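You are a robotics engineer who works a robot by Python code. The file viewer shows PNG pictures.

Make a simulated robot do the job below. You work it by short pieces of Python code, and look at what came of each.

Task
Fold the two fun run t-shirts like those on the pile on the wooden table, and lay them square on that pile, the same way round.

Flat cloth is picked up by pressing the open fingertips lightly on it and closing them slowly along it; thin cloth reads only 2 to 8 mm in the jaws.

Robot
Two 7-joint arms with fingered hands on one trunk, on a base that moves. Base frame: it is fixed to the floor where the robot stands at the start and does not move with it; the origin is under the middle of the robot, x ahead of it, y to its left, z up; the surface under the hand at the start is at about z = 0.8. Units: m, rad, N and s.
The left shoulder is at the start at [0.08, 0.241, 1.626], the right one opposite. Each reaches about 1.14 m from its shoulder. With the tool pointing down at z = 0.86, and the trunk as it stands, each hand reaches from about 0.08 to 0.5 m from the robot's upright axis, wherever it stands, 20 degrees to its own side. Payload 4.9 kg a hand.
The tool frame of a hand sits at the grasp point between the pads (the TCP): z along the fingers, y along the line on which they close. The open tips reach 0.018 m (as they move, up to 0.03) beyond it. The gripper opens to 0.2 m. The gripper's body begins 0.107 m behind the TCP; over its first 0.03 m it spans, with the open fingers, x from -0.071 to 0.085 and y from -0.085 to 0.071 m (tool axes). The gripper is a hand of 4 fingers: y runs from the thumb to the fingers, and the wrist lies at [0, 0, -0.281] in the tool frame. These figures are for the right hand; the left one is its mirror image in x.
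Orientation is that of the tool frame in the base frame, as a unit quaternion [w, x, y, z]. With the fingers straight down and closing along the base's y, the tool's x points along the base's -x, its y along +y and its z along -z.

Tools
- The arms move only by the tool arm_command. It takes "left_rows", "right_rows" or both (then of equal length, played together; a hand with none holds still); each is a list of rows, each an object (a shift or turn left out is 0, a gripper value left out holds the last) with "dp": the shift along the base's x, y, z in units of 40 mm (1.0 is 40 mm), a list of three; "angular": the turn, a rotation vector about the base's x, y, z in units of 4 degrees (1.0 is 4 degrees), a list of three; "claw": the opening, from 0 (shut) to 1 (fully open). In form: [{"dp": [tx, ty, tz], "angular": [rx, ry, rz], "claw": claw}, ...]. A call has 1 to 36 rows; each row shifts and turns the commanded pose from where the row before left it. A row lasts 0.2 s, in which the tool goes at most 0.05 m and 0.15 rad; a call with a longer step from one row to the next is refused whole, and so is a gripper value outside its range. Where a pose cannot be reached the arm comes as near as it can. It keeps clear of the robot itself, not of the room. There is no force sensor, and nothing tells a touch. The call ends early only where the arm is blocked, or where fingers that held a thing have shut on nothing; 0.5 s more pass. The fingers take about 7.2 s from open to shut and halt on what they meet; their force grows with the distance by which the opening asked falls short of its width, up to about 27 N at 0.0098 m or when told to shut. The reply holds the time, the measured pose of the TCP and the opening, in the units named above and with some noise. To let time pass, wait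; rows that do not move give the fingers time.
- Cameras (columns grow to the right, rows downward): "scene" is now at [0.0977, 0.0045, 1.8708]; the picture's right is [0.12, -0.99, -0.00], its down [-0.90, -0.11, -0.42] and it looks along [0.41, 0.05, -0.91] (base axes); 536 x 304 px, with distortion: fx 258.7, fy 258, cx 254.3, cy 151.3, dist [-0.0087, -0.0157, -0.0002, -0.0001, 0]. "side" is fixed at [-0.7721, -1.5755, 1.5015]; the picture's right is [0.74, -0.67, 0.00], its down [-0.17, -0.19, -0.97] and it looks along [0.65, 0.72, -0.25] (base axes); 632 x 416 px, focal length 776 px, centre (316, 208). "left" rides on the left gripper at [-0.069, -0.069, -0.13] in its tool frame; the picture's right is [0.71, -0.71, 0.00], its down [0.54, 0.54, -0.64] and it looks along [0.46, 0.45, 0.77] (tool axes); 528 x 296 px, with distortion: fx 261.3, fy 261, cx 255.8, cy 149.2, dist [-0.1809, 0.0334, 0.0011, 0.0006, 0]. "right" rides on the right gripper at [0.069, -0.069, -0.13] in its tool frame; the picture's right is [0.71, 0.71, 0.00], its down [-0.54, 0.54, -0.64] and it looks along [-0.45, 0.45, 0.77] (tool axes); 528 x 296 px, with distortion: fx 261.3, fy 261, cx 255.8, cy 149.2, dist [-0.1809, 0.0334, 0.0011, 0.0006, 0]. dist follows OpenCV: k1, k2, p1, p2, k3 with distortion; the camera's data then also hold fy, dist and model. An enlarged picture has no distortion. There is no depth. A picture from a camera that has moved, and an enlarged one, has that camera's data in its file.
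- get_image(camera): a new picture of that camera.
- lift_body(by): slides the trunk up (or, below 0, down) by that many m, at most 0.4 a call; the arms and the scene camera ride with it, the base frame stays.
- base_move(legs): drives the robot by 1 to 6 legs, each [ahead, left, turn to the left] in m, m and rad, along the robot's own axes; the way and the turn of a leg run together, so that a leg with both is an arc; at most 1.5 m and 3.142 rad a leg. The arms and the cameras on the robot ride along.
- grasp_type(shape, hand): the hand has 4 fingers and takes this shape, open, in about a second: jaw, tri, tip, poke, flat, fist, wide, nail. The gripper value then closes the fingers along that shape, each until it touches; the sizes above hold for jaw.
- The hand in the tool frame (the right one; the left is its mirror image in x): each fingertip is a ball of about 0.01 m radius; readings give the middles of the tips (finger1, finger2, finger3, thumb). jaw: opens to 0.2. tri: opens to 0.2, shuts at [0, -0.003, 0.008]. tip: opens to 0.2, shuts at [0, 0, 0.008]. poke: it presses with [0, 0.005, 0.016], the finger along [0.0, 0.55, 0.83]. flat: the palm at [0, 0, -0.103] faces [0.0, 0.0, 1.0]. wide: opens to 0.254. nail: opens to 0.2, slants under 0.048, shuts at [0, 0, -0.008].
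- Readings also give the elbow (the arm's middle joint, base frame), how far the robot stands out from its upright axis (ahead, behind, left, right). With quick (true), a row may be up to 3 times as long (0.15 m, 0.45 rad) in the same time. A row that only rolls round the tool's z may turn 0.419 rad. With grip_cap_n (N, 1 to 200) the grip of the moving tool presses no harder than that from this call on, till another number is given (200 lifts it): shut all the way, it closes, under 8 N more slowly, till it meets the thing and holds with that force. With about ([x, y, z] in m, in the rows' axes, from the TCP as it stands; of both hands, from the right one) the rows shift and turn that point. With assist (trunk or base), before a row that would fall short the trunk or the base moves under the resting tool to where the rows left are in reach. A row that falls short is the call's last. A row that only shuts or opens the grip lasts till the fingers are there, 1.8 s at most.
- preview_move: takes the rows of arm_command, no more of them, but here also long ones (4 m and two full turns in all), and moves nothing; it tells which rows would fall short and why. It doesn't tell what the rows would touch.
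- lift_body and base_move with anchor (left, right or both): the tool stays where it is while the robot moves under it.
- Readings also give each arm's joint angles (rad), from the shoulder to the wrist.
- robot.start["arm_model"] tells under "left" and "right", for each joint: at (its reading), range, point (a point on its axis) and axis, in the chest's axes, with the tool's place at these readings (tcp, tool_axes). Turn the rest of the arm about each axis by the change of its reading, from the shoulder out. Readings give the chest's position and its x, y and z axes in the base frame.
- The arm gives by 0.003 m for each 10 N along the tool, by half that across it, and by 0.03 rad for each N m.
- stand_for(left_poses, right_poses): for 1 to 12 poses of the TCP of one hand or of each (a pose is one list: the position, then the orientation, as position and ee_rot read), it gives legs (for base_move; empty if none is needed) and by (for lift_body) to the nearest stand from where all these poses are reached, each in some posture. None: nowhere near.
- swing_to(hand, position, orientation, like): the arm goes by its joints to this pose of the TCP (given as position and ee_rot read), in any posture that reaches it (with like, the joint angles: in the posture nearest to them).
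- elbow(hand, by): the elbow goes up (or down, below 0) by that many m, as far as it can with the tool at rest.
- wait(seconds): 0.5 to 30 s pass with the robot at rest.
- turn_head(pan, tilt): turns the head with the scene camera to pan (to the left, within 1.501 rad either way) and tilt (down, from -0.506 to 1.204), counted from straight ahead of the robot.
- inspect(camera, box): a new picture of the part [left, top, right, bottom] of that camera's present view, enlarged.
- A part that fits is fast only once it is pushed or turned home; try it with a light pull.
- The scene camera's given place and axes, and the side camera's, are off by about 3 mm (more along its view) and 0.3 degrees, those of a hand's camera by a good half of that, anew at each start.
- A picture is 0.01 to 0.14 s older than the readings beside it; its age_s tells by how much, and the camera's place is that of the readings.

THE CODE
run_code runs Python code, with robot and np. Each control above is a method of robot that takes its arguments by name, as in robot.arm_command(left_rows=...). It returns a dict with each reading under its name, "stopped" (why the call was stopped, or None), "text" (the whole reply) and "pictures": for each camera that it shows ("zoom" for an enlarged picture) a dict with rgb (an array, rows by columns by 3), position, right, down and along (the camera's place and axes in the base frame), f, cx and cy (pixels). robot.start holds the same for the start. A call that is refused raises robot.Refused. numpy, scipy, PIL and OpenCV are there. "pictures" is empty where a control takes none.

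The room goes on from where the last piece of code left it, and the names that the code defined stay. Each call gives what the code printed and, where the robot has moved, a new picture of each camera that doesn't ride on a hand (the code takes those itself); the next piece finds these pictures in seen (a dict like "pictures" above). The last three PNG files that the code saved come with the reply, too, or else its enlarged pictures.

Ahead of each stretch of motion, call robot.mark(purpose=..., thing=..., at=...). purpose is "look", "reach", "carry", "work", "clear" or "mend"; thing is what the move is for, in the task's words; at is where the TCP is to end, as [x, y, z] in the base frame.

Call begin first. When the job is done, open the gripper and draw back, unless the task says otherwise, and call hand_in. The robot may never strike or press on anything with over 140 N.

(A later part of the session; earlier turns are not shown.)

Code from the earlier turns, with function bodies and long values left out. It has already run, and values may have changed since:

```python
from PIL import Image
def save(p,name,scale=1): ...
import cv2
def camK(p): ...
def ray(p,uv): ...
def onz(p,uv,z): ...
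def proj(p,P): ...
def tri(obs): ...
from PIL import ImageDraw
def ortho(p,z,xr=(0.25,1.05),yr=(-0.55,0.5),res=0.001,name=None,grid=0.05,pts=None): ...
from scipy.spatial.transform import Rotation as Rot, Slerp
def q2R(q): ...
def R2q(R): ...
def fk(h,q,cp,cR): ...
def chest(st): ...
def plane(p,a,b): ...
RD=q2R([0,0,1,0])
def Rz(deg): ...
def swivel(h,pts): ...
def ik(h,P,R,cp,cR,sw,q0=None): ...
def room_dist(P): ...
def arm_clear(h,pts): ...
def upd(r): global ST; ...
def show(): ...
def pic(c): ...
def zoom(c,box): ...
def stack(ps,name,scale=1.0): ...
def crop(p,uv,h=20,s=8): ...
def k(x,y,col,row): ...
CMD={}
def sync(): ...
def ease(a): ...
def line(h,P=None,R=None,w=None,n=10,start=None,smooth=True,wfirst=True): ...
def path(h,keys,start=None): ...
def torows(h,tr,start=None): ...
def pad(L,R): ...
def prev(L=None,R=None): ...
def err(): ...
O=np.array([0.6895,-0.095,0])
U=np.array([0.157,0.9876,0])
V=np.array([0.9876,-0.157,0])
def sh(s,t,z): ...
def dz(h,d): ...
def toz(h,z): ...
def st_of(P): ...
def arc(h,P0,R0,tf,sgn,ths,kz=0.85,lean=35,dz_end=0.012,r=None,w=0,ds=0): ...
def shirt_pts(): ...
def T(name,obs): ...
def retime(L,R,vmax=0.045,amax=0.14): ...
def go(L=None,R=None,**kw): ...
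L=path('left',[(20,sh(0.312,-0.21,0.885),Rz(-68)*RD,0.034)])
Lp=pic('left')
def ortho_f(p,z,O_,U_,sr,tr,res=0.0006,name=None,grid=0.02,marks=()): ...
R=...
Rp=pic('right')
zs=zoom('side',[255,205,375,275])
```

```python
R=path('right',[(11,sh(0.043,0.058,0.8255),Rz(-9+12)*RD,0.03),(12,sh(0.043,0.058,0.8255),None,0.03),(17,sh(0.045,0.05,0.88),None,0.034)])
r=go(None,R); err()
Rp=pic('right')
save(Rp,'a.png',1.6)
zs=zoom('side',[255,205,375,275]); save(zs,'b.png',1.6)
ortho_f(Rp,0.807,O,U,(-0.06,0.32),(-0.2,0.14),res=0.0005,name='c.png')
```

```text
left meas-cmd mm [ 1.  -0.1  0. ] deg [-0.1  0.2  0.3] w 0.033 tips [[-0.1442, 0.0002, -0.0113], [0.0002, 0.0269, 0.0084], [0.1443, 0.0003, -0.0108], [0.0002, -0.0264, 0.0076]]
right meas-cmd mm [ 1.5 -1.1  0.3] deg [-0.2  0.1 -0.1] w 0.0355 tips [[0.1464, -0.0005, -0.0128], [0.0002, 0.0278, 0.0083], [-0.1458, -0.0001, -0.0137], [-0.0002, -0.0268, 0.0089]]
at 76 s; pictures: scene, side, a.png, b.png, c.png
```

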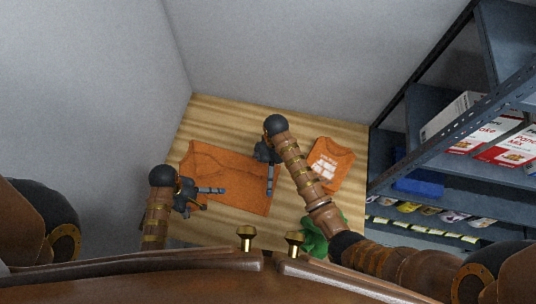

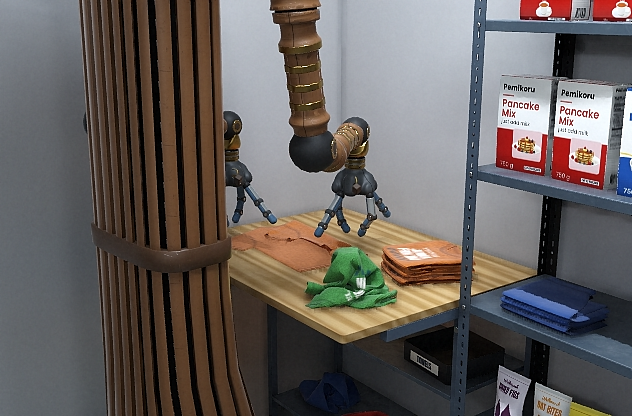

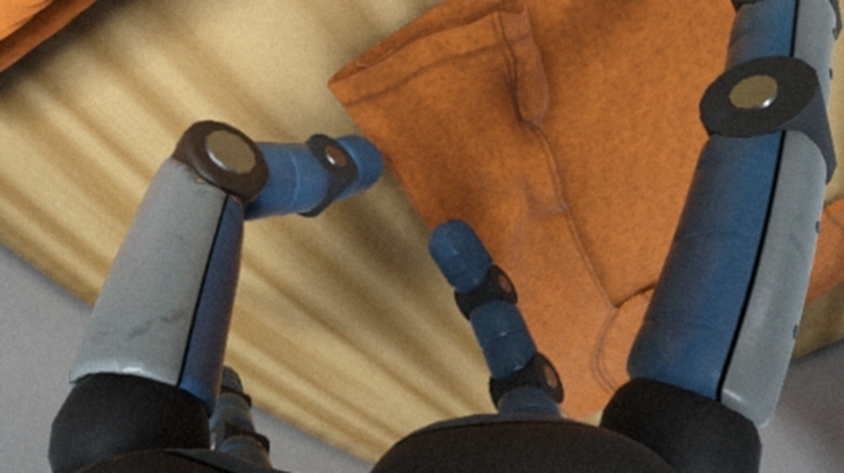

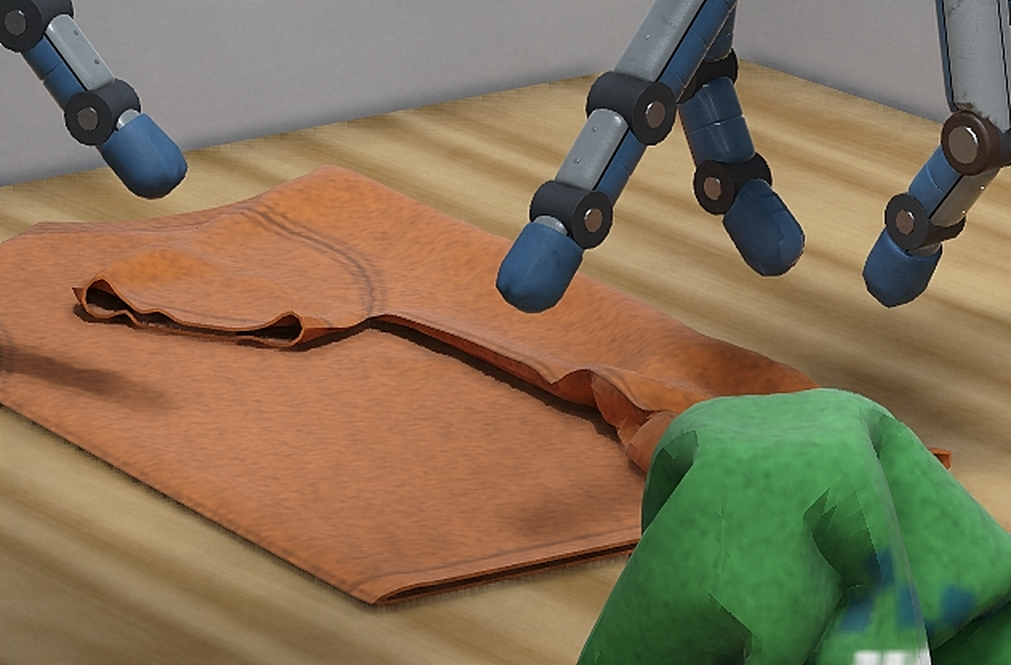

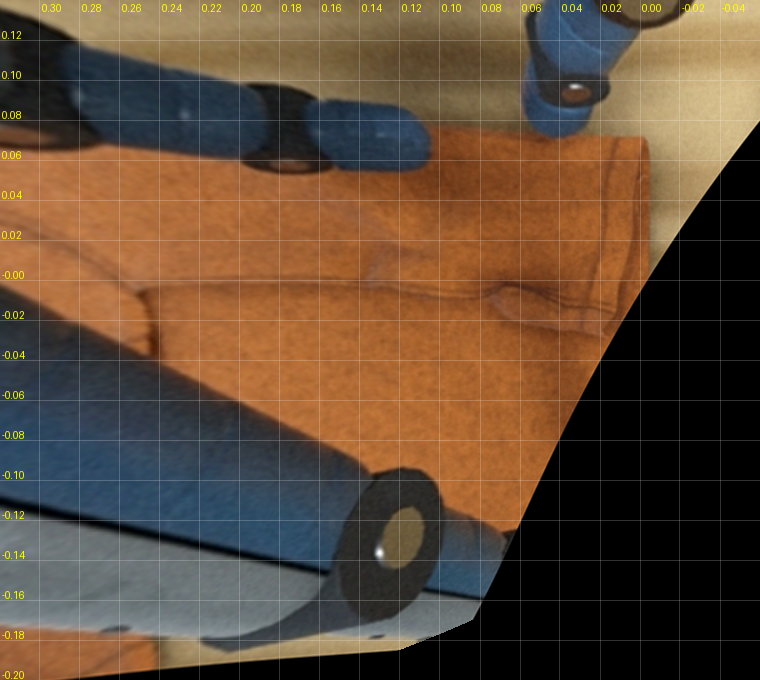

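```python
def Rx(deg): return Rot.from_rotvec([np.radians(deg),0,0])
def Ry(deg): return Rot.from_rotvec([0,np.radians(deg),0])
PLg=sh(0.332,-0.209,0.818); PRg=sh(0.03,-0.136,0.818)
robot.mark(purpose='reach',thing='orange fun run t-shirt, near sleeve and hem corner',at=list(PLg))
L=path('left',[(17,PLg+[0,0,0.035],Rz(-75)*RD,0.034),(23,PLg,None,0.034),(24,PLg,None,0.034)])
R=path('right',[(9,sh(0.02,-0.06,0.90),Rz(55)*RD,0.031),(17,PRg+[0,0,0.04],Rz(105)*RD,0.031),(23,PRg,None,0.031),(24,PRg,None,0.031)])
def tips_world(P,R,w,closed=False):
    a,z=(0.115,0.006) if closed else (0.146,-0.013)
    return P+R.apply([[a,0,z],[-a,0,z],[0,w/2+0.01,0.008],[0,-w/2-0.01,0.008]])
def hand_pts(P,R,w,closed=False):
    t=tips_world(P,R,w,closed); b=P+R.apply([[0.055,0,-0.11],[-0.055,0,-0.11],[0,0.055,-0.11],[0,-0.055,-0.11]])
    return np.vstack([np.linspace(t[i],b[i],6) for i in range(4)])
def gap(L,R,closed=False):
    L,R,n=pad(L or [CMD['left']],R or [CMD['right']]); g=[];wl=[]
    for l,r in zip(L,R):
        A=hand_pts(*l,closed);B=hand_pts(*r,closed)
        g.append(np.linalg.norm(A[:,None]-B[None],axis=2).min()-0.022)
        wl.append([d.min()-0.011 for d in room_dist(np.vstack([A,B]))])
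    print('hand gap %.3f at %d'%(min(g),np.argmin(g)),'walls/shelf',np.min(wl,0).round(3))
gap(L,R)
if prev(L,R):
    r=go(L,R); err(); show()
Lp=pic('left');Rp=pic('right')
stack([Lp,Rp],'a.png',1.4)
```

```text
hand gap 0.009 at 14 walls/shelf [0.017 0.174 0.291]
every row is in reach
left fingertips at the last pose, as now bent (base frame): [[0.574, 0.126, 0.829], [0.562, 0.273, 0.81], [0.499, 0.405, 0.829], [0.511, 0.259, 0.81]]
right fingertips at the last pose, as now bent (base frame): [[0.599, -0.186, 0.832], [0.535, -0.052, 0.811], [0.524, 0.096, 0.832], [0.587, -0.038, 0.811]]
left meas-cmd mm [1.2 0.  1.7] deg [-0.3  0.   0.3] w 0.0352 tips [[-0.1442, 0.0002, -0.0113], [-0.0001, 0.0258, 0.0079], [0.1443, 0.0003, -0.0108], [0.0002, -0.0264, 0.0076]]
right meas-cmd mm [ 1.6 -1.   2.6] deg [ 0.3 -0.   0.1] w 0.031 tips [[0.1464, -0.0005, -0.0128], [-0.0001, 0.0249, 0.0081], [-0.1458, -0.0001, -0.0137], [0.0, -0.0255, 0.0078]]
left [0.5364 0.2657 0.8197] w 0.0352 zax [-0. -0. -1.] q [-0.01 -0.48  0.17  1.88  0.08 -1.4   0.11] elb [0.142, 0.2, 1.211] sw 11 clr [0.113, 0.518, 0.691]
right [ 0.5615 -0.045   0.8206] w 0.031 zax [ 0.  0. -1.] q [-0.   -0.29 -0.56  1.71 -0.15 -1.46 -2.84] elb [0.221, -0.269, 1.187] sw -16 clr [0.422, 0.466, 0.335]
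t 80.9 base [0.2391, -0.0476, 0.001] chest [0.2365, -0.0481, 1.6254]
at 81 s; pictures: scene, side, a.png
```

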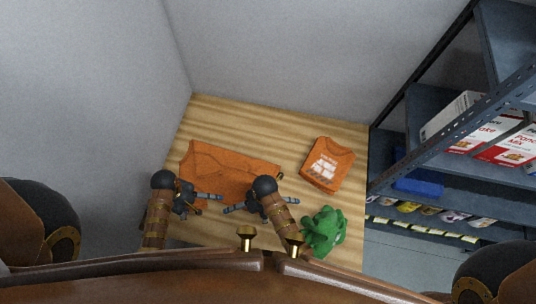

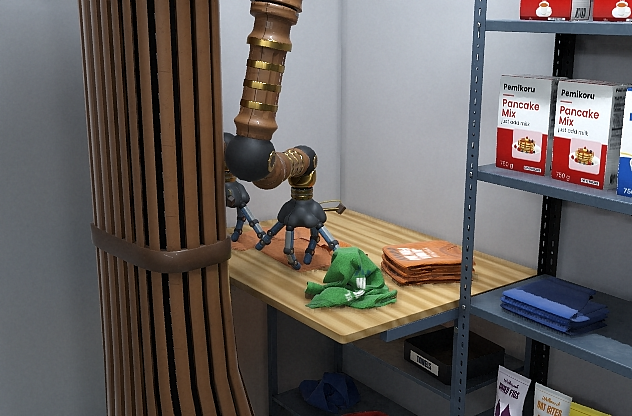

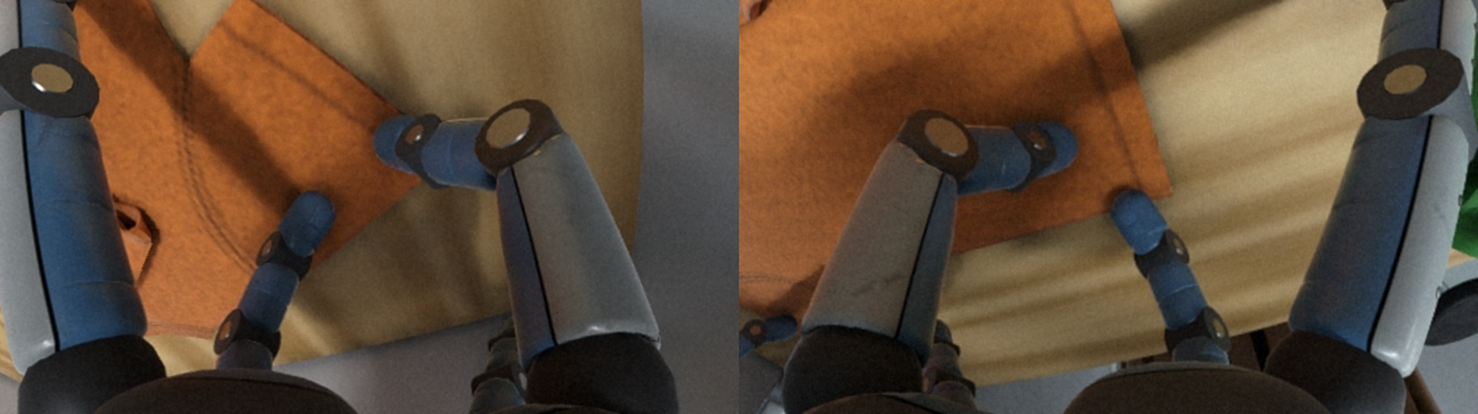

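```python
c=V*np.cos(np.radians(24))+U*np.sin(np.radians(24))
L=line('left',CMD['left'][0]+0.016*c,w=0,n=7,smooth=False); L+=[L[-1]]*2
R=line('right',CMD['right'][0]+0.015*c,w=0,n=7,smooth=False); R+=[R[-1]]*2
r=go(L,R); err()
A=[zoom('left',[130,20,400,200]),zoom('right',[130,20,400,200])]
robot.mark(purpose='work',thing='orange fun run t-shirt, fold near side in',at=list(sh(0.335,0.0,0.845)))
L=path('left',[(3,sh(0.338,-0.188,0.85),Rz(-78)*RD,0),(8,sh(0.337,-0.135,0.905),Rz(-90)*RD,0),(11,sh(0.336,-0.095,0.915),Rz(-99)*RD,0)])
R=path('right',[(3,sh(0.036,-0.12,0.832),Rz(102)*RD,0),(8,sh(0.035,-0.107,0.852),Rz(90)*RD,0),(11,sh(0.034,-0.095,0.858),Rz(81)*RD,0)])
gap(L,R,True)
r=go(L,R); err()
stack(A+[pic('left'),pic('right')],'a.png',1.3)
save(zoom('side',[225,190,375,290]),'b.png',1.6)
```

```text
left meas-cmd mm [ 0.  -0.9  2.9] deg [-0.2  0.1  0.3] w 0.0 tips [[-0.1306, 0.0002, -0.0007], [0.0008, 0.0095, 0.0093], [0.1315, -0.0002, -0.0007], [0.0002, -0.0102, 0.0091]]
right meas-cmd mm [ 0.4 -1.   4.7] deg [0.  0.3 0.1] w 0.0 tips [[0.1347, -0.0004, -0.0031], [-0.0004, 0.0047, 0.0107], [-0.1353, -0.0002, -0.0036], [-0.0004, -0.0103, 0.0098]]
hand gap 0.066 at 3 walls/shelf [0.039 0.385 0.318]
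left meas-cmd mm [ 0.6 -0.1 -0.3] deg [-0.2 -0.1  0.1] w 0.0 tips [[-0.1164, -0.0005, 0.0075], [0.0008, 0.0095, 0.0093], [0.1157, 0.0001, 0.0072], [0.0002, -0.0102, 0.0091]]
right meas-cmd mm [ 0.7 -0.8  1.4] deg [ 0.1 -0.1  0.1] w 0.0 tips [[0.1153, 0.0002, 0.0063], [0.001, 0.0061, 0.0108], [-0.1163, -0.0006, 0.0058], [-0.0004, -0.0085, 0.0089]]
at 87 s; pictures: scene, side, a.png, b.png
```

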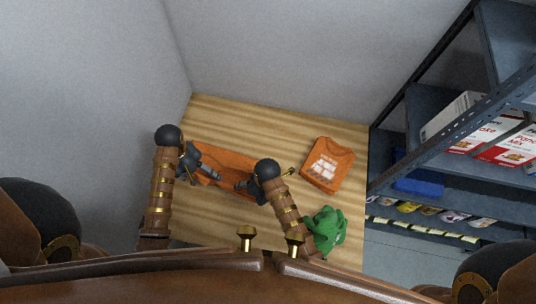

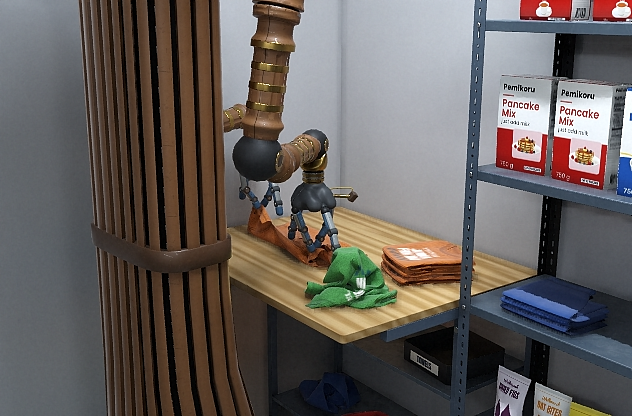

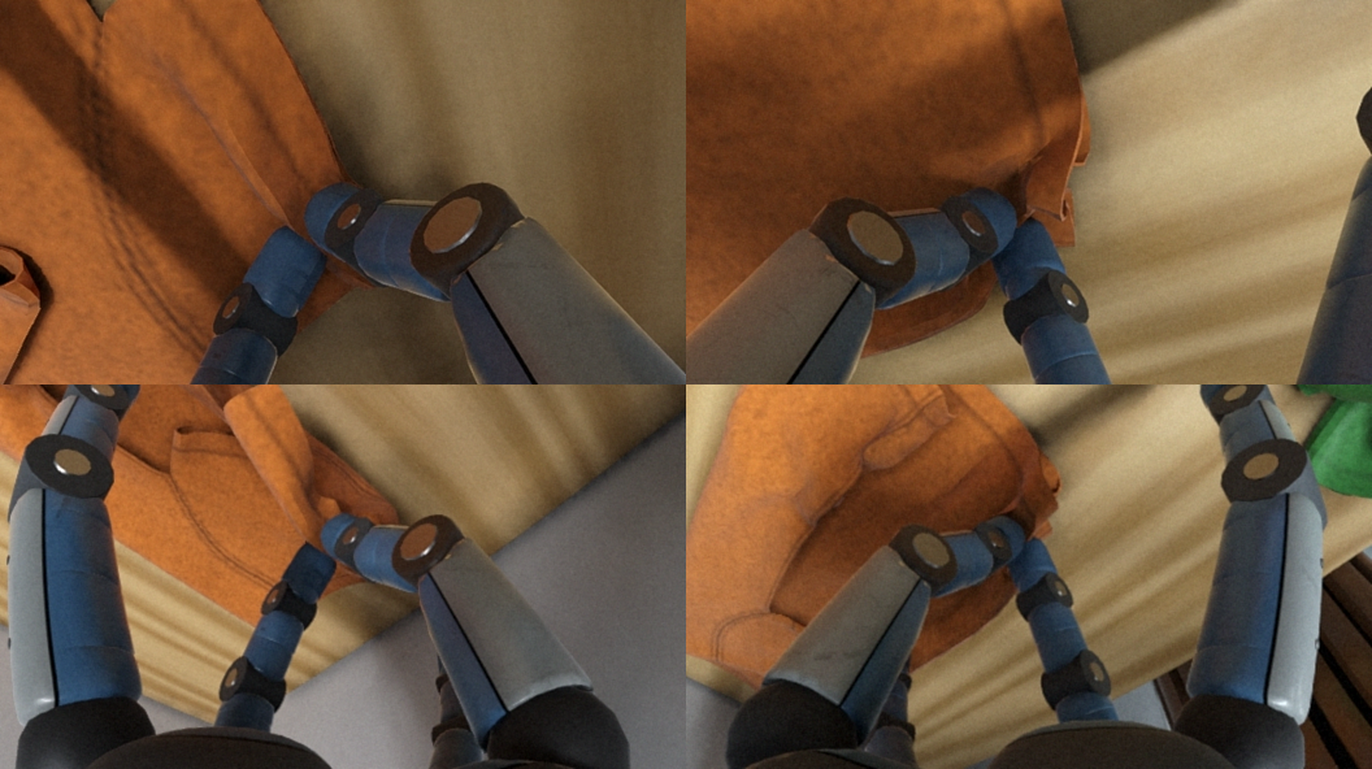

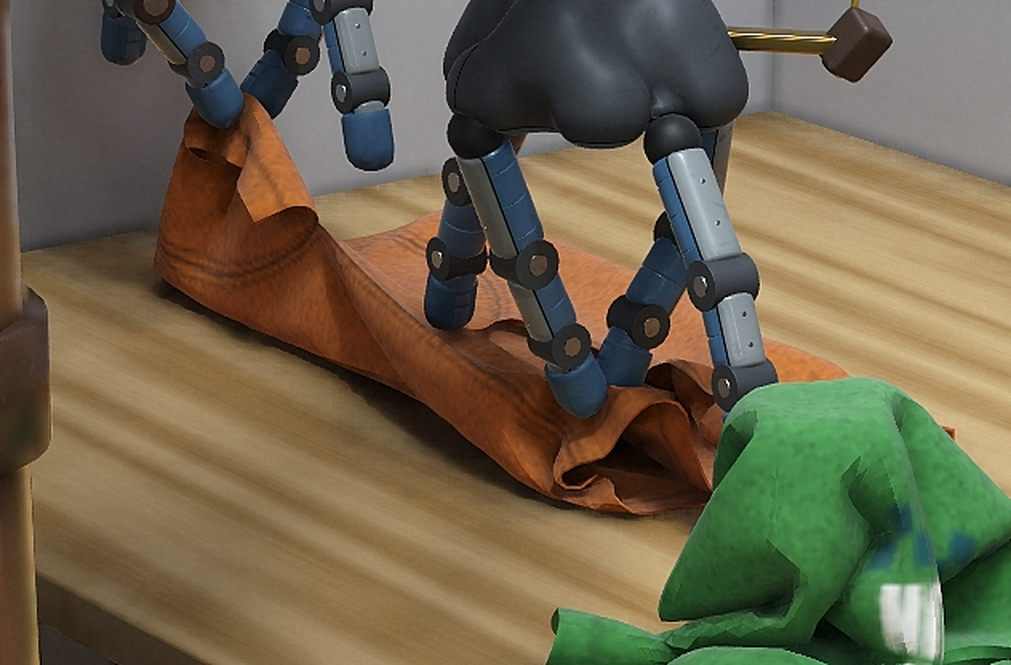

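```python
L=path('left',[(4,sh(0.336,-0.06,0.912),Rz(-104)*RD*Rx(10),0),(9,sh(0.335,-0.018,0.882),Rz(-111)*RD*Rx(22),0),(13,sh(0.335,-0.004,0.852),Rz(-114)*RD*Rx(25),0)])
R=path('right',[(4,sh(0.032,-0.085,0.886),Rz(77)*RD*Rx(-8),0),(9,sh(0.030,-0.056,0.872),Rz(71)*RD*Rx(-20),0),(13,sh(0.028,-0.046,0.848),Rz(69)*RD*Rx(-24),0)])
gap(L,R,True); gap([L[-1][:2]+[0.05]],[R[-1][:2]+[0.05]])
if prev(L,R):
    r=go(L,R); err(); show()
stack([pic('left'),pic('right')],'a.png',1.4)
save(zoom('side',[225,190,375,290]),'b.png',1.6)
SO=np.array([0.004,0.006,0])
ortho_f(zoom('scene',[150,90,310,230]),0.808,O+SO,U,(-0.08,0.5),(-0.2,0.14),res=0.0006,name='c.png')
```

```text
hand gap 0.057 at 6 walls/shelf [0.044 0.258 0.307]
hand gap 0.013 at 0 walls/shelf [0.029 0.258 0.277]
every row is in reach
left fingertips at the last pose, as now bent (base frame): [[0.689, 0.132, 0.845], [0.743, 0.236, 0.84], [0.783, 0.344, 0.845], [0.727, 0.242, 0.848]]
right fingertips at the last pose, as now bent (base frame): [[0.606, -0.168, 0.844], [0.64, -0.058, 0.841], [0.689, 0.048, 0.843], [0.654, -0.063, 0.837]]
left meas-cmd mm [ 0.8 -0.1 -0.2] deg [ 0.1 -0.1  0.1] w 0.0 tips [[-0.1164, -0.0005, 0.0075], [0.0008, 0.0095, 0.0093], [0.1157, 0.0001, 0.0072], [0.0002, -0.0102, 0.0091]]
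right meas-cmd mm [ 0.8 -1.   1.4] deg [-0.   0.3 -0.1] w 0.0 tips [[0.1153, 0.0002, 0.0063], [0.001, 0.0061, 0.0108], [-0.1149, -0.0001, 0.0061], [-0.0004, -0.0085, 0.0089]]
left [0.7389 0.2364 0.8518] w 0.0 zax [-0.39  0.17 -0.91] q [-0.18  0.19  0.2   1.28 -0.23 -1.85 -0.46] elb [0.438, 0.179, 1.194] sw -3 clr [0.164, 0.201, 0.609]
right [ 0.6493 -0.0611  0.8494] w 0.0 zax [-0.38  0.15 -0.91] q [ 0.15  0.07 -0.59  1.43  0.35 -1.78 -2.31] elb [0.384, -0.276, 1.182] sw 3 clr [0.462, 0.265, 0.252]
t 89.6 base [0.2391, -0.0476, 0.001] chest [0.2405, -0.0484, 1.6253]
at 90 s; pictures: scene, side, a.png, b.png, c.png
```

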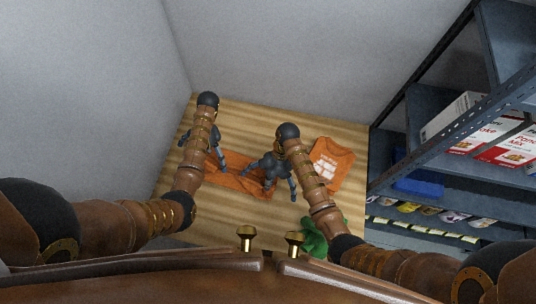

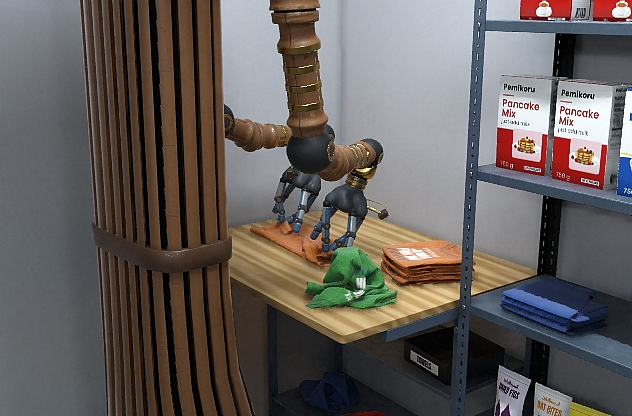

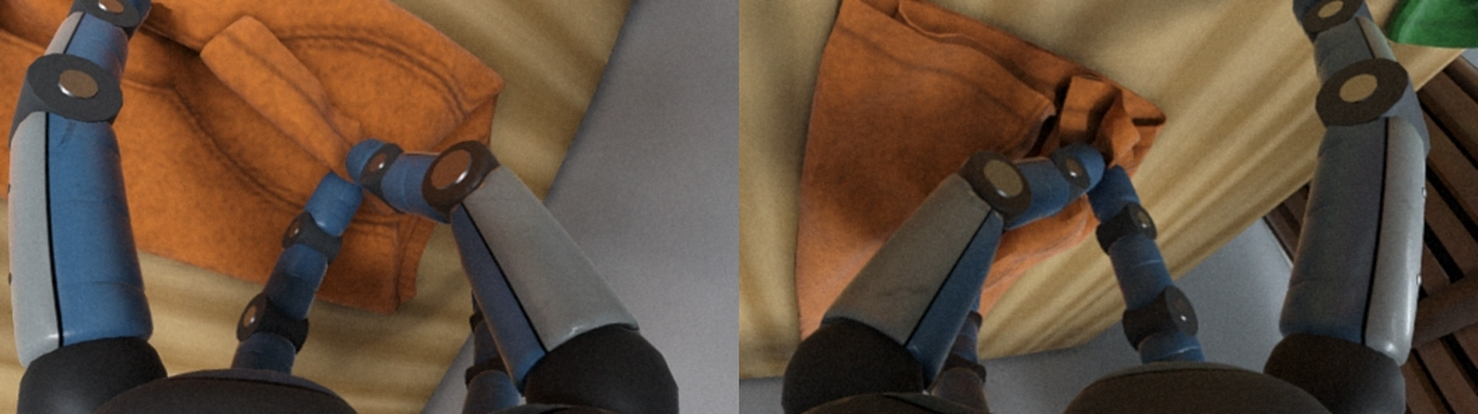

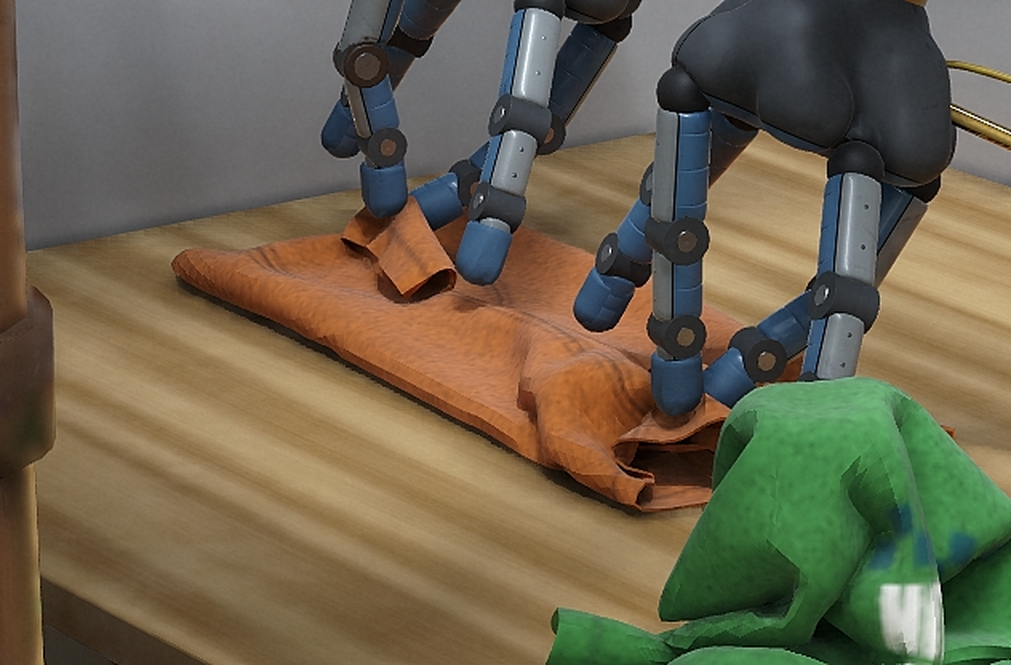

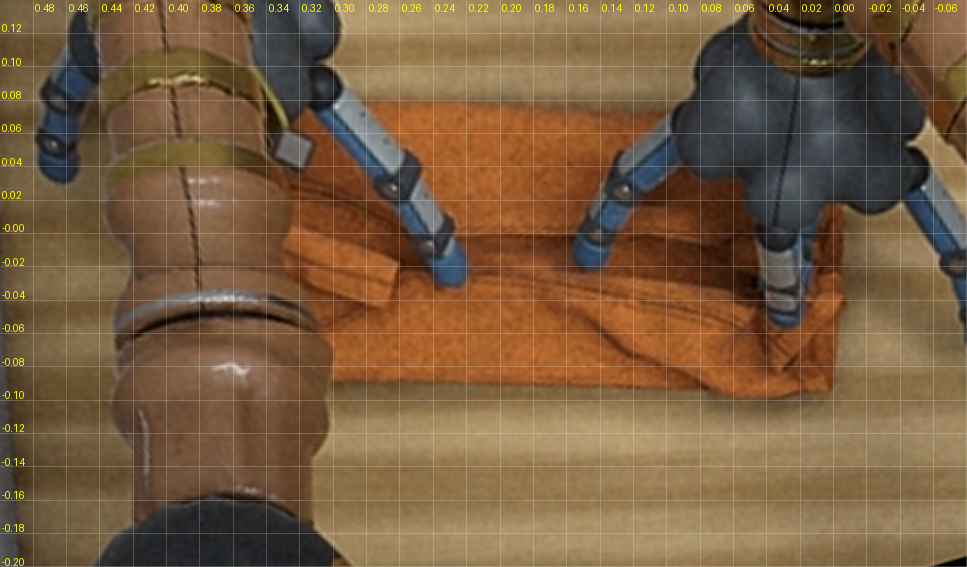

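```python
robot.mark(purpose='clear',thing='orange fun run t-shirt',at=list(sh(0.305,-0.065,0.88)))
L=path('left',[(7,CMD['left'][0]+[0,0,0.003],None,0.036),(11,sh(0.33,-0.005,0.885),Rz(-128)*RD*Rx(12),0.04),(21,sh(0.305,-0.07,0.885),Rz(-189)*RD,0.04)])
R=path('right',[(7,CMD['right'][0]+[0,0,0.003],None,0.036),(11,sh(0.03,-0.046,0.885),Rz(55)*RD*Rx(-12),0.036),(21,sh(0.05,-0.115,0.89),Rz(-9)*RD,0.036)])
gap(L,R)
if prev(L,R):
    r=go(L,R); err(); show()
Lp=pic('left');Rp=pic('right')
stack([Lp,Rp],'a.png',1.4)
zs=zoom('side',[235,200,365,285]);save(zs,'b.png',1.6)
ortho_f(zoom('scene',[150,90,310,230]),0.808,O+SO,U,(-0.08,0.5),(-0.2,0.14),res=0.0006,name='c.png')
```

```text
hand gap 0.013 at 6 walls/shelf [0.029 0.239 0.277]
every row is in reach
left fingertips at the last pose, as now bent (base frame): [[0.555, 0.235, 0.878], [0.669, 0.208, 0.876], [0.784, 0.199, 0.878], [0.671, 0.227, 0.876]]
right fingertips at the last pose, as now bent (base frame): [[0.472, -0.011, 0.885], [0.585, -0.023, 0.88], [0.7, -0.047, 0.885], [0.584, -0.037, 0.882]]
left meas-cmd mm [ 0.9  0.1 -0.6] deg [-0.   0.   0.3] w 0.0397 tips [[-0.1471, -0.0001, -0.0138], [-0.0003, 0.0299, 0.0077], [0.1465, 0.0001, -0.0127], [-0.0005, -0.0293, 0.008]]
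right meas-cmd mm [ 1.1 -0.4  1.5] deg [ 0.  -0.  -0.1] w 0.0358 tips [[0.1462, -0.0004, -0.013], [0.0001, 0.0286, 0.0075], [-0.1453, 0.0003, -0.0145], [0.0001, -0.0278, 0.0083]]
left [0.6692 0.2173 0.8844] w 0.0397 zax [ 0. -0. -1.] q [-0.21 -0.24  0.22  1.86  0.05 -1.63 -1.72] elb [0.253, 0.214, 1.181] sw 4 clr [0.151, 0.383, 0.646]
right [ 0.5849 -0.028   0.8915] w 0.0358 zax [ 0.  0. -1.] q [ 0.25 -0.3  -0.78  1.84 -0.21 -1.63 -0.91] elb [0.224, -0.236, 1.189] sw -19 clr [0.402, 0.445, 0.334]
t 95.1 base [0.2391, -0.0476, 0.001] chest [0.2379, -0.0477, 1.6256]
at 95 s; pictures: scene, side, a.png, b.png, c.png
```

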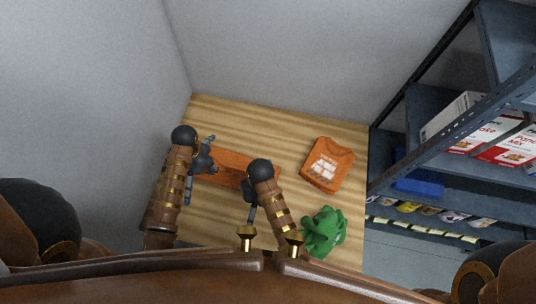

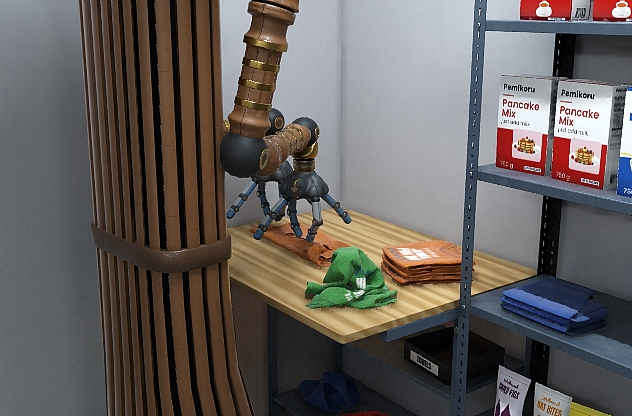

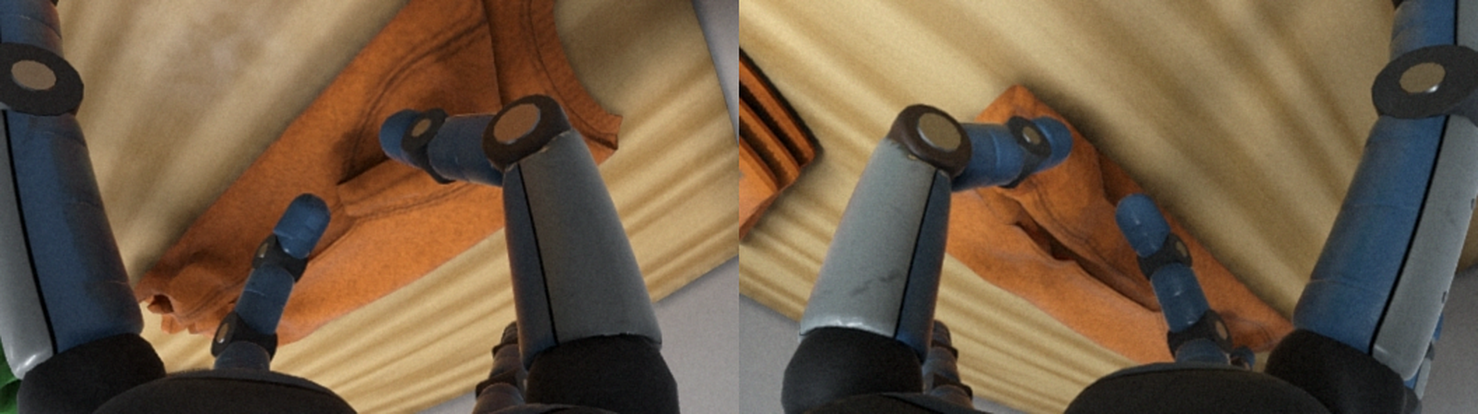

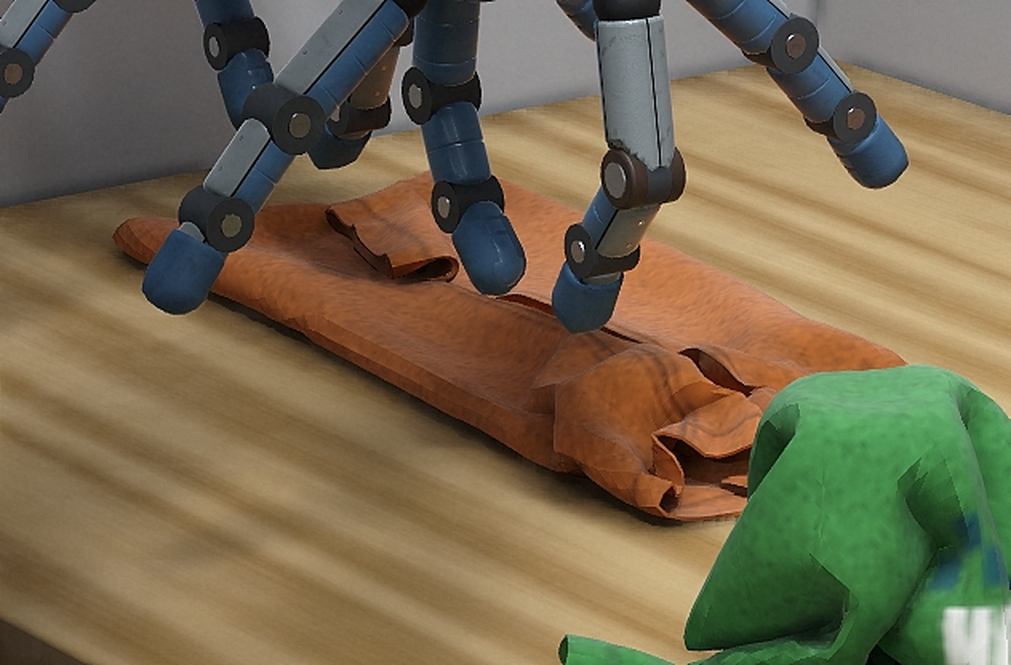

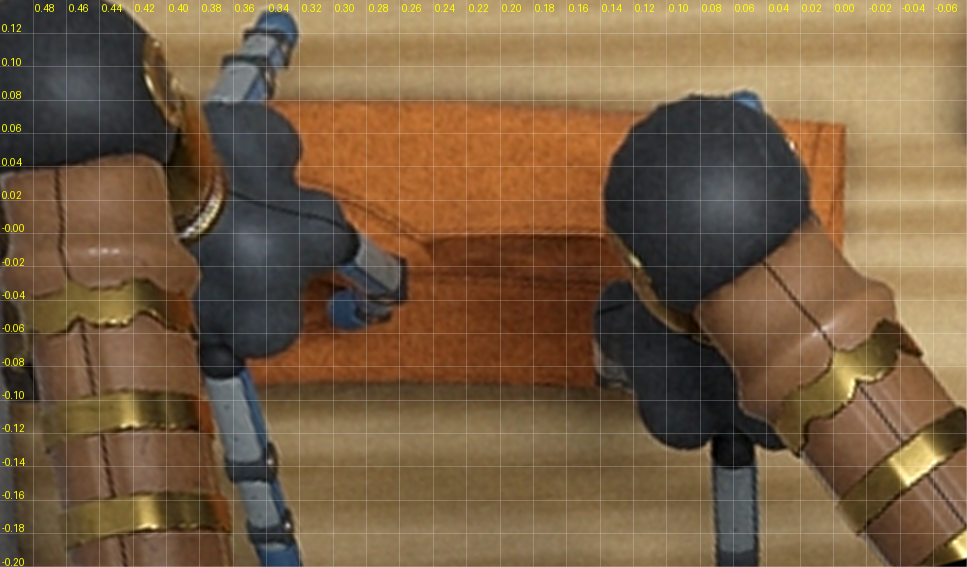

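```python
zl=zoom('left',[200,40,400,190]); zr=zoom('right',[130,40,330,200]); zs=zoom('side',[285,212,345,272])
save(zl,'a.png',1.8); save(zr,'b.png',1.8); save(zs,'c.png',1.6)
```

```text
at 95 s; pictures: a.png, b.png, c.png
```

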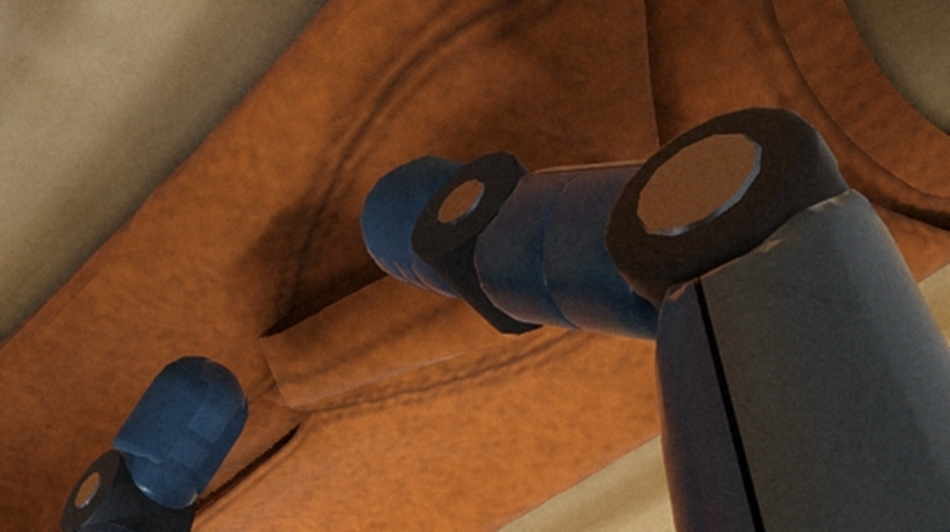

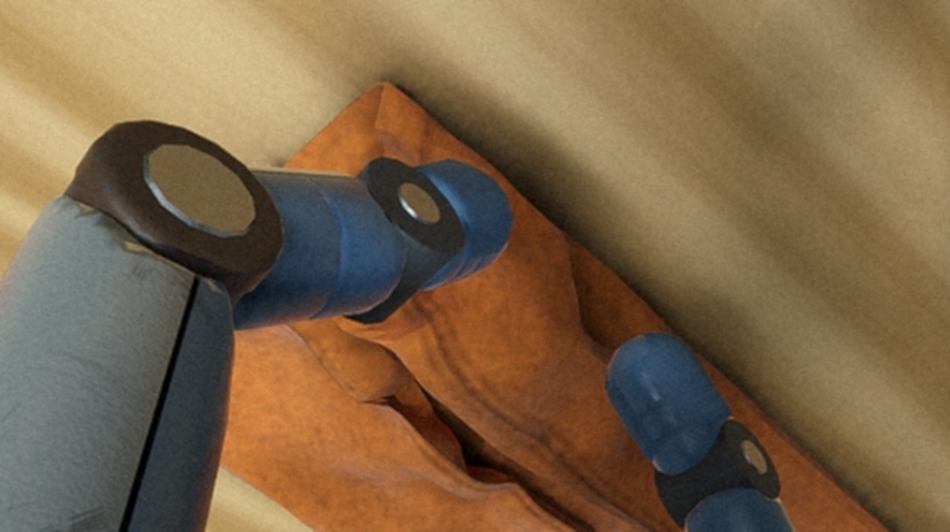

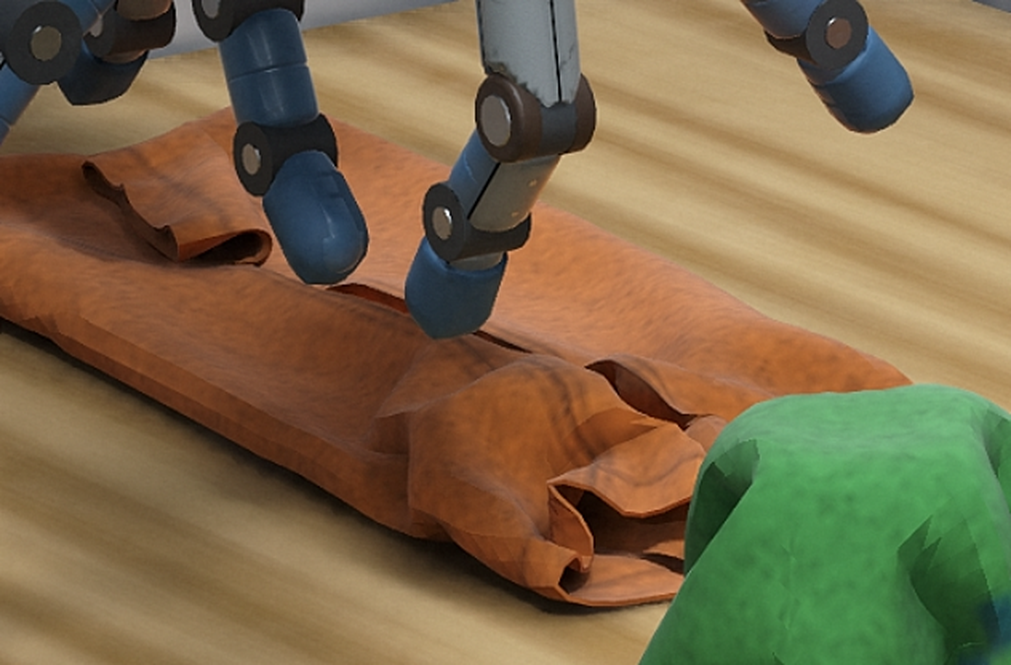

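```python
Pc=T('sleeve corner',[(zl,(262/1.8,337/1.8)),(zs,(178/1.6,258/1.6))])
T('crest',[(zl,(292/1.8,408/1.8)),(zs,(270/1.6,240/1.6))])
T('hem crease corner',[(zr,(385/1.8,83/1.8)),(zs,(560/1.6,588/1.6))])
```

```text
sleeve corner [0.6834 0.1754 0.8248] st [ 0.266 -0.048] [0.0005 0.0005]
crest [0.7041 0.1612 0.8286] st [ 0.255 -0.026] [0.0011 0.0011]
hem crease corner [ 0.5962 -0.0779  0.8133] st [ 0.002 -0.095] [0.0007 0.0007]
at 95 s; pictures: none, as the robot has not moved
```

```python
robot.mark(purpose='work',thing='orange fun run t-shirt, smooth the near flap',at=list(sh(0.305,0.04,0.833)))
L=path('left',[(5,sh(0.305,-0.064,0.835),None,0.036),(10,sh(0.305,-0.015,0.834),None,0.036),(16,sh(0.305,0.042,0.833),None,0.036),(21,sh(0.31,0.06,0.90),None,0.036)])
R=path('right',[(6,sh(0.048,-0.09,0.833),None,0.03),(11,sh(0.046,-0.06,0.831),None,0.03),(16,sh(0.044,-0.03,0.830),None,0.03),(21,sh(0.04,-0.025,0.90),None,0.03)])
gap(L,R)
r=go(L,R); err()
Lp=pic('left');Rp=pic('right')
stack([Lp,Rp],'a.png',1.4)
zs=zoom('side',[235,200,365,285]);save(zs,'b.png',1.6)
ortho_f(zoom('scene',[150,90,310,230]),0.808,O+SO,U,(-0.08,0.5),(-0.2,0.14),res=0.0006,name='c.png')
```

```text
hand gap 0.128 at 4 walls/shelf [0.136 0.141 0.361]
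left meas-cmd mm [ 0.9  0.1 -0.1] deg [-0.   0.   0.4] w 0.0362 tips [[-0.1471, -0.0001, -0.0138], [0.0001, 0.0269, 0.0078], [0.1465, 0.0001, -0.0127], [0.0002, -0.0274, 0.0079]]
right meas-cmd mm [ 1.4 -0.5  1.6] deg [ 0.  -0.   0.1] w 0.0291 tips [[0.1462, -0.0004, -0.013], [0.0003, 0.0256, 0.0077], [-0.1456, -0.0001, -0.0133], [-0.0004, -0.0252, 0.0087]]
at 100 s; pictures: scene, side, a.png, b.png, c.png
```

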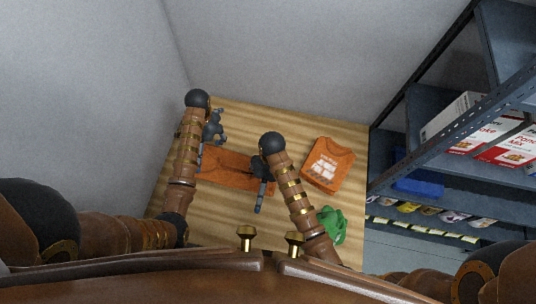

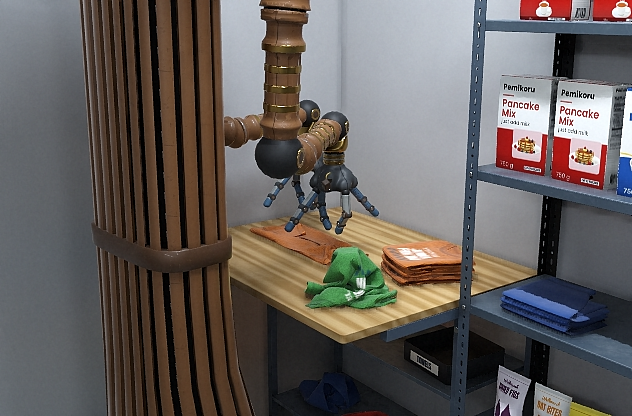

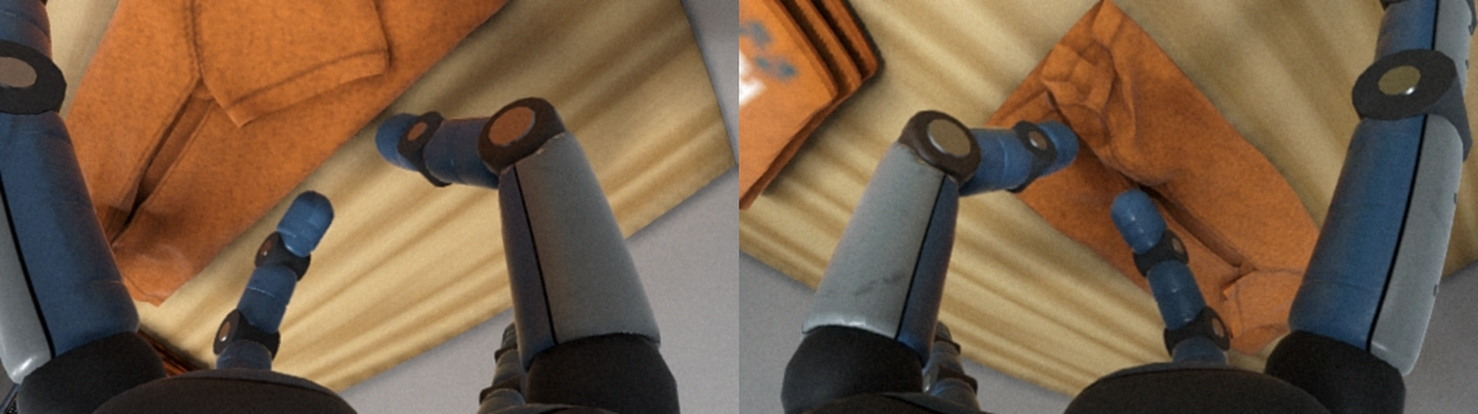

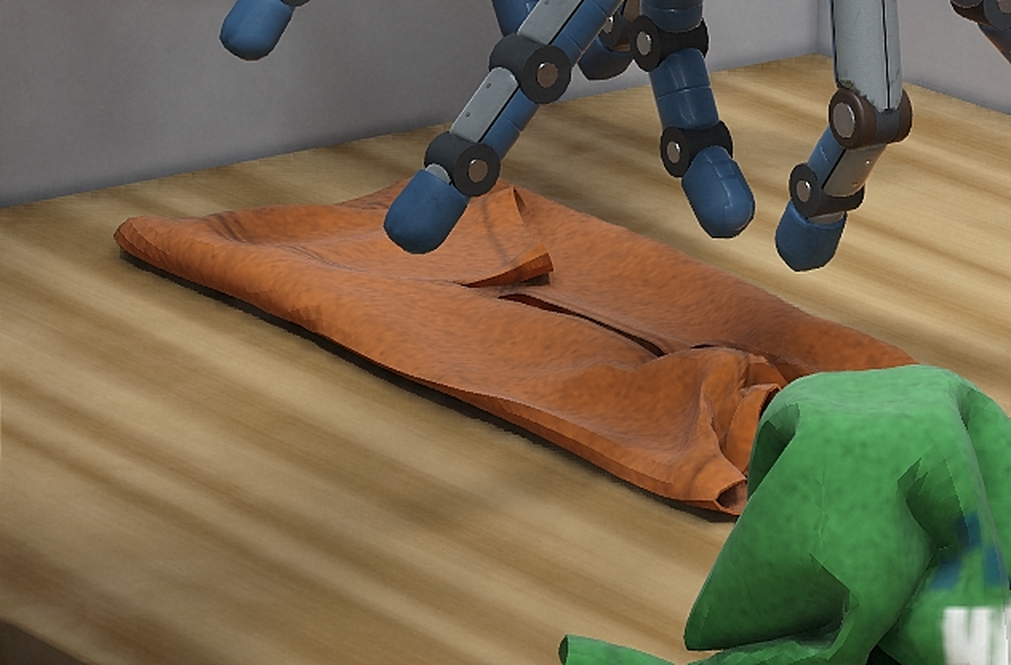

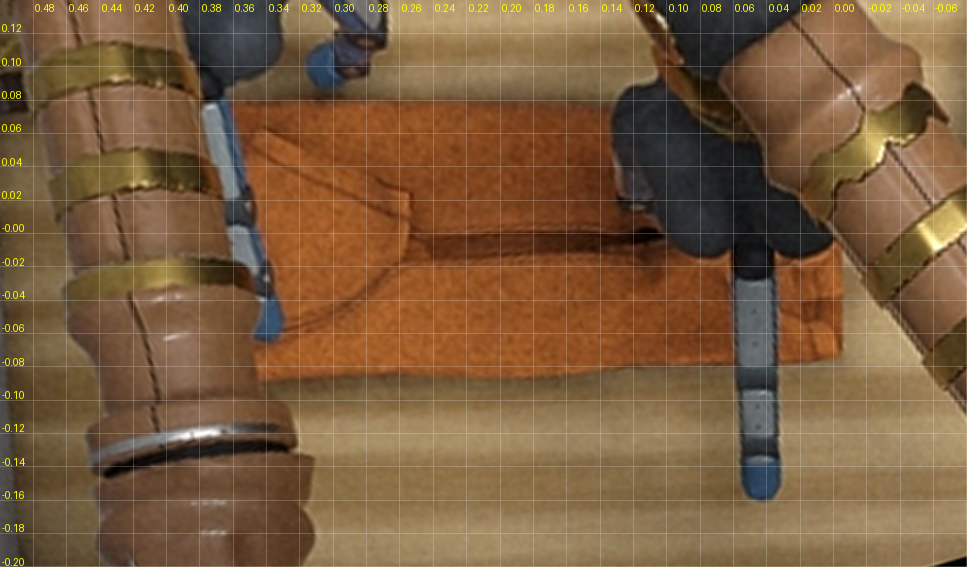

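```python
ZT=0.7995
def edge_pose(Pin,d,w,lean,yaw,sgn):
    """inner ball centre Pin; d = horizontal unit vector from inner to outer ball; body leans outward by lean.
    sgn=+1 if tool y points to the outer ball"""
    R=Rz(yaw)*RD*Rx(sgn*lean)
    return Pin-R.apply([0,-sgn*(w/2+0.01),0.008]),R
def lean_for(dh,w,mx=32): return min(mx,np.degrees(np.arcsin(min(1,dh/(w+0.02)))))
dh=0.012; w0=0.044
Pin=sh(0.052,-0.005,ZT+0.01+dh)
P,Rr=edge_pose(Pin,-U,w0,lean_for(dh,w0),-189,1)
print(P,st_of(P),tips_world(P,Rr,w0).round(4))
robot.mark(purpose='reach',thing='orange fun run t-shirt, hem',at=list(P))
R=path('right',[(6,sh(-0.05,-0.05,0.97),None,0.04),(14,[0.55,-0.37,1.02],None,0.04)])
L=path('left',[(4,sh(0.29,0.055,0.915),None,w0),(16,P+[0,0,0.04],Rr,w0),(21,P+[0,0,0.004],Rr,w0)])
gap(L,R)
if prev(L,R):
    r=go(L,R); err(); show()
Lp=pic('left');Rp=pic('right'); Rg1=Rp
stack([Lp,Rp],'a.png',1.4)
zs=zoom('side',[270,200,400,285]);save(zs,'b.png',1.6)
ortho_f(zoom('scene',[150,90,310,230]),0.808,O+SO,U,(-0.08,0.5),(-0.2,0.14),res=0.0006,name='c.png')
```

```text
[ 0.68757423 -0.07538681  0.82335812] (np.float64(0.019067636177087267), np.float64(-0.004981163525778581)) [[ 0.8314 -0.1006  0.8361]
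 [ 0.543  -0.055   0.8361]
 [ 0.6829 -0.105   0.8095]
 [ 0.6927 -0.0429  0.8215]]
hand gap 0.161 at 0 walls/shelf [0.142 0.142 0.075]
every row is in reach
left fingertips at the last pose, as now bent (base frame): [[0.544, -0.055, 0.84], [0.684, -0.1, 0.814], [0.832, -0.1, 0.84], [0.693, -0.047, 0.825]]
right fingertips at the last pose, as now bent (base frame): [[0.407, -0.348, 1.034], [0.555, -0.346, 1.013], [0.696, -0.394, 1.034], [0.547, -0.396, 1.013]]
left meas-cmd mm [ 1.3 -0.1  0.1] deg [0.  0.  0.1] w 0.0445 tips [[-0.1471, -0.0001, -0.0138], [0.0, 0.0326, 0.008], [0.1465, 0.0001, -0.0127], [0.0, -0.0317, 0.008]]
right meas-cmd mm [ 1.6 -0.7  1. ] deg [ 0.1 -0.   0.1] w 0.0387 tips [[0.1462, -0.0004, -0.013], [-0.0002, 0.0293, 0.0072], [-0.1456, -0.0001, -0.0133], [0.0, -0.0286, 0.0084]]
left [ 0.6889 -0.0755  0.8275] w 0.0445 zax [ 0.03  0.19 -0.98] q [-0.58  0.08 -0.16  1.4  -0.14 -1.58 -0.99] elb [0.375, 0.145, 1.183] sw 1 clr [0.182, 0.341, 0.302]
right [ 0.5516 -0.3707  1.021 ] w 0.0387 zax [ 0.  0. -1.] q [ 0.22 -0.45  0.08  2.36  0.04 -1.91 -1.69] elb [0.162, -0.26, 1.205] sw 3 clr [0.656, 0.449, 0.117]
t 105.3 base [0.2391, -0.0476, 0.001] chest [0.2382, -0.0505, 1.6257]
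at 105 s; pictures: scene, side, a.png, b.png, c.png
```

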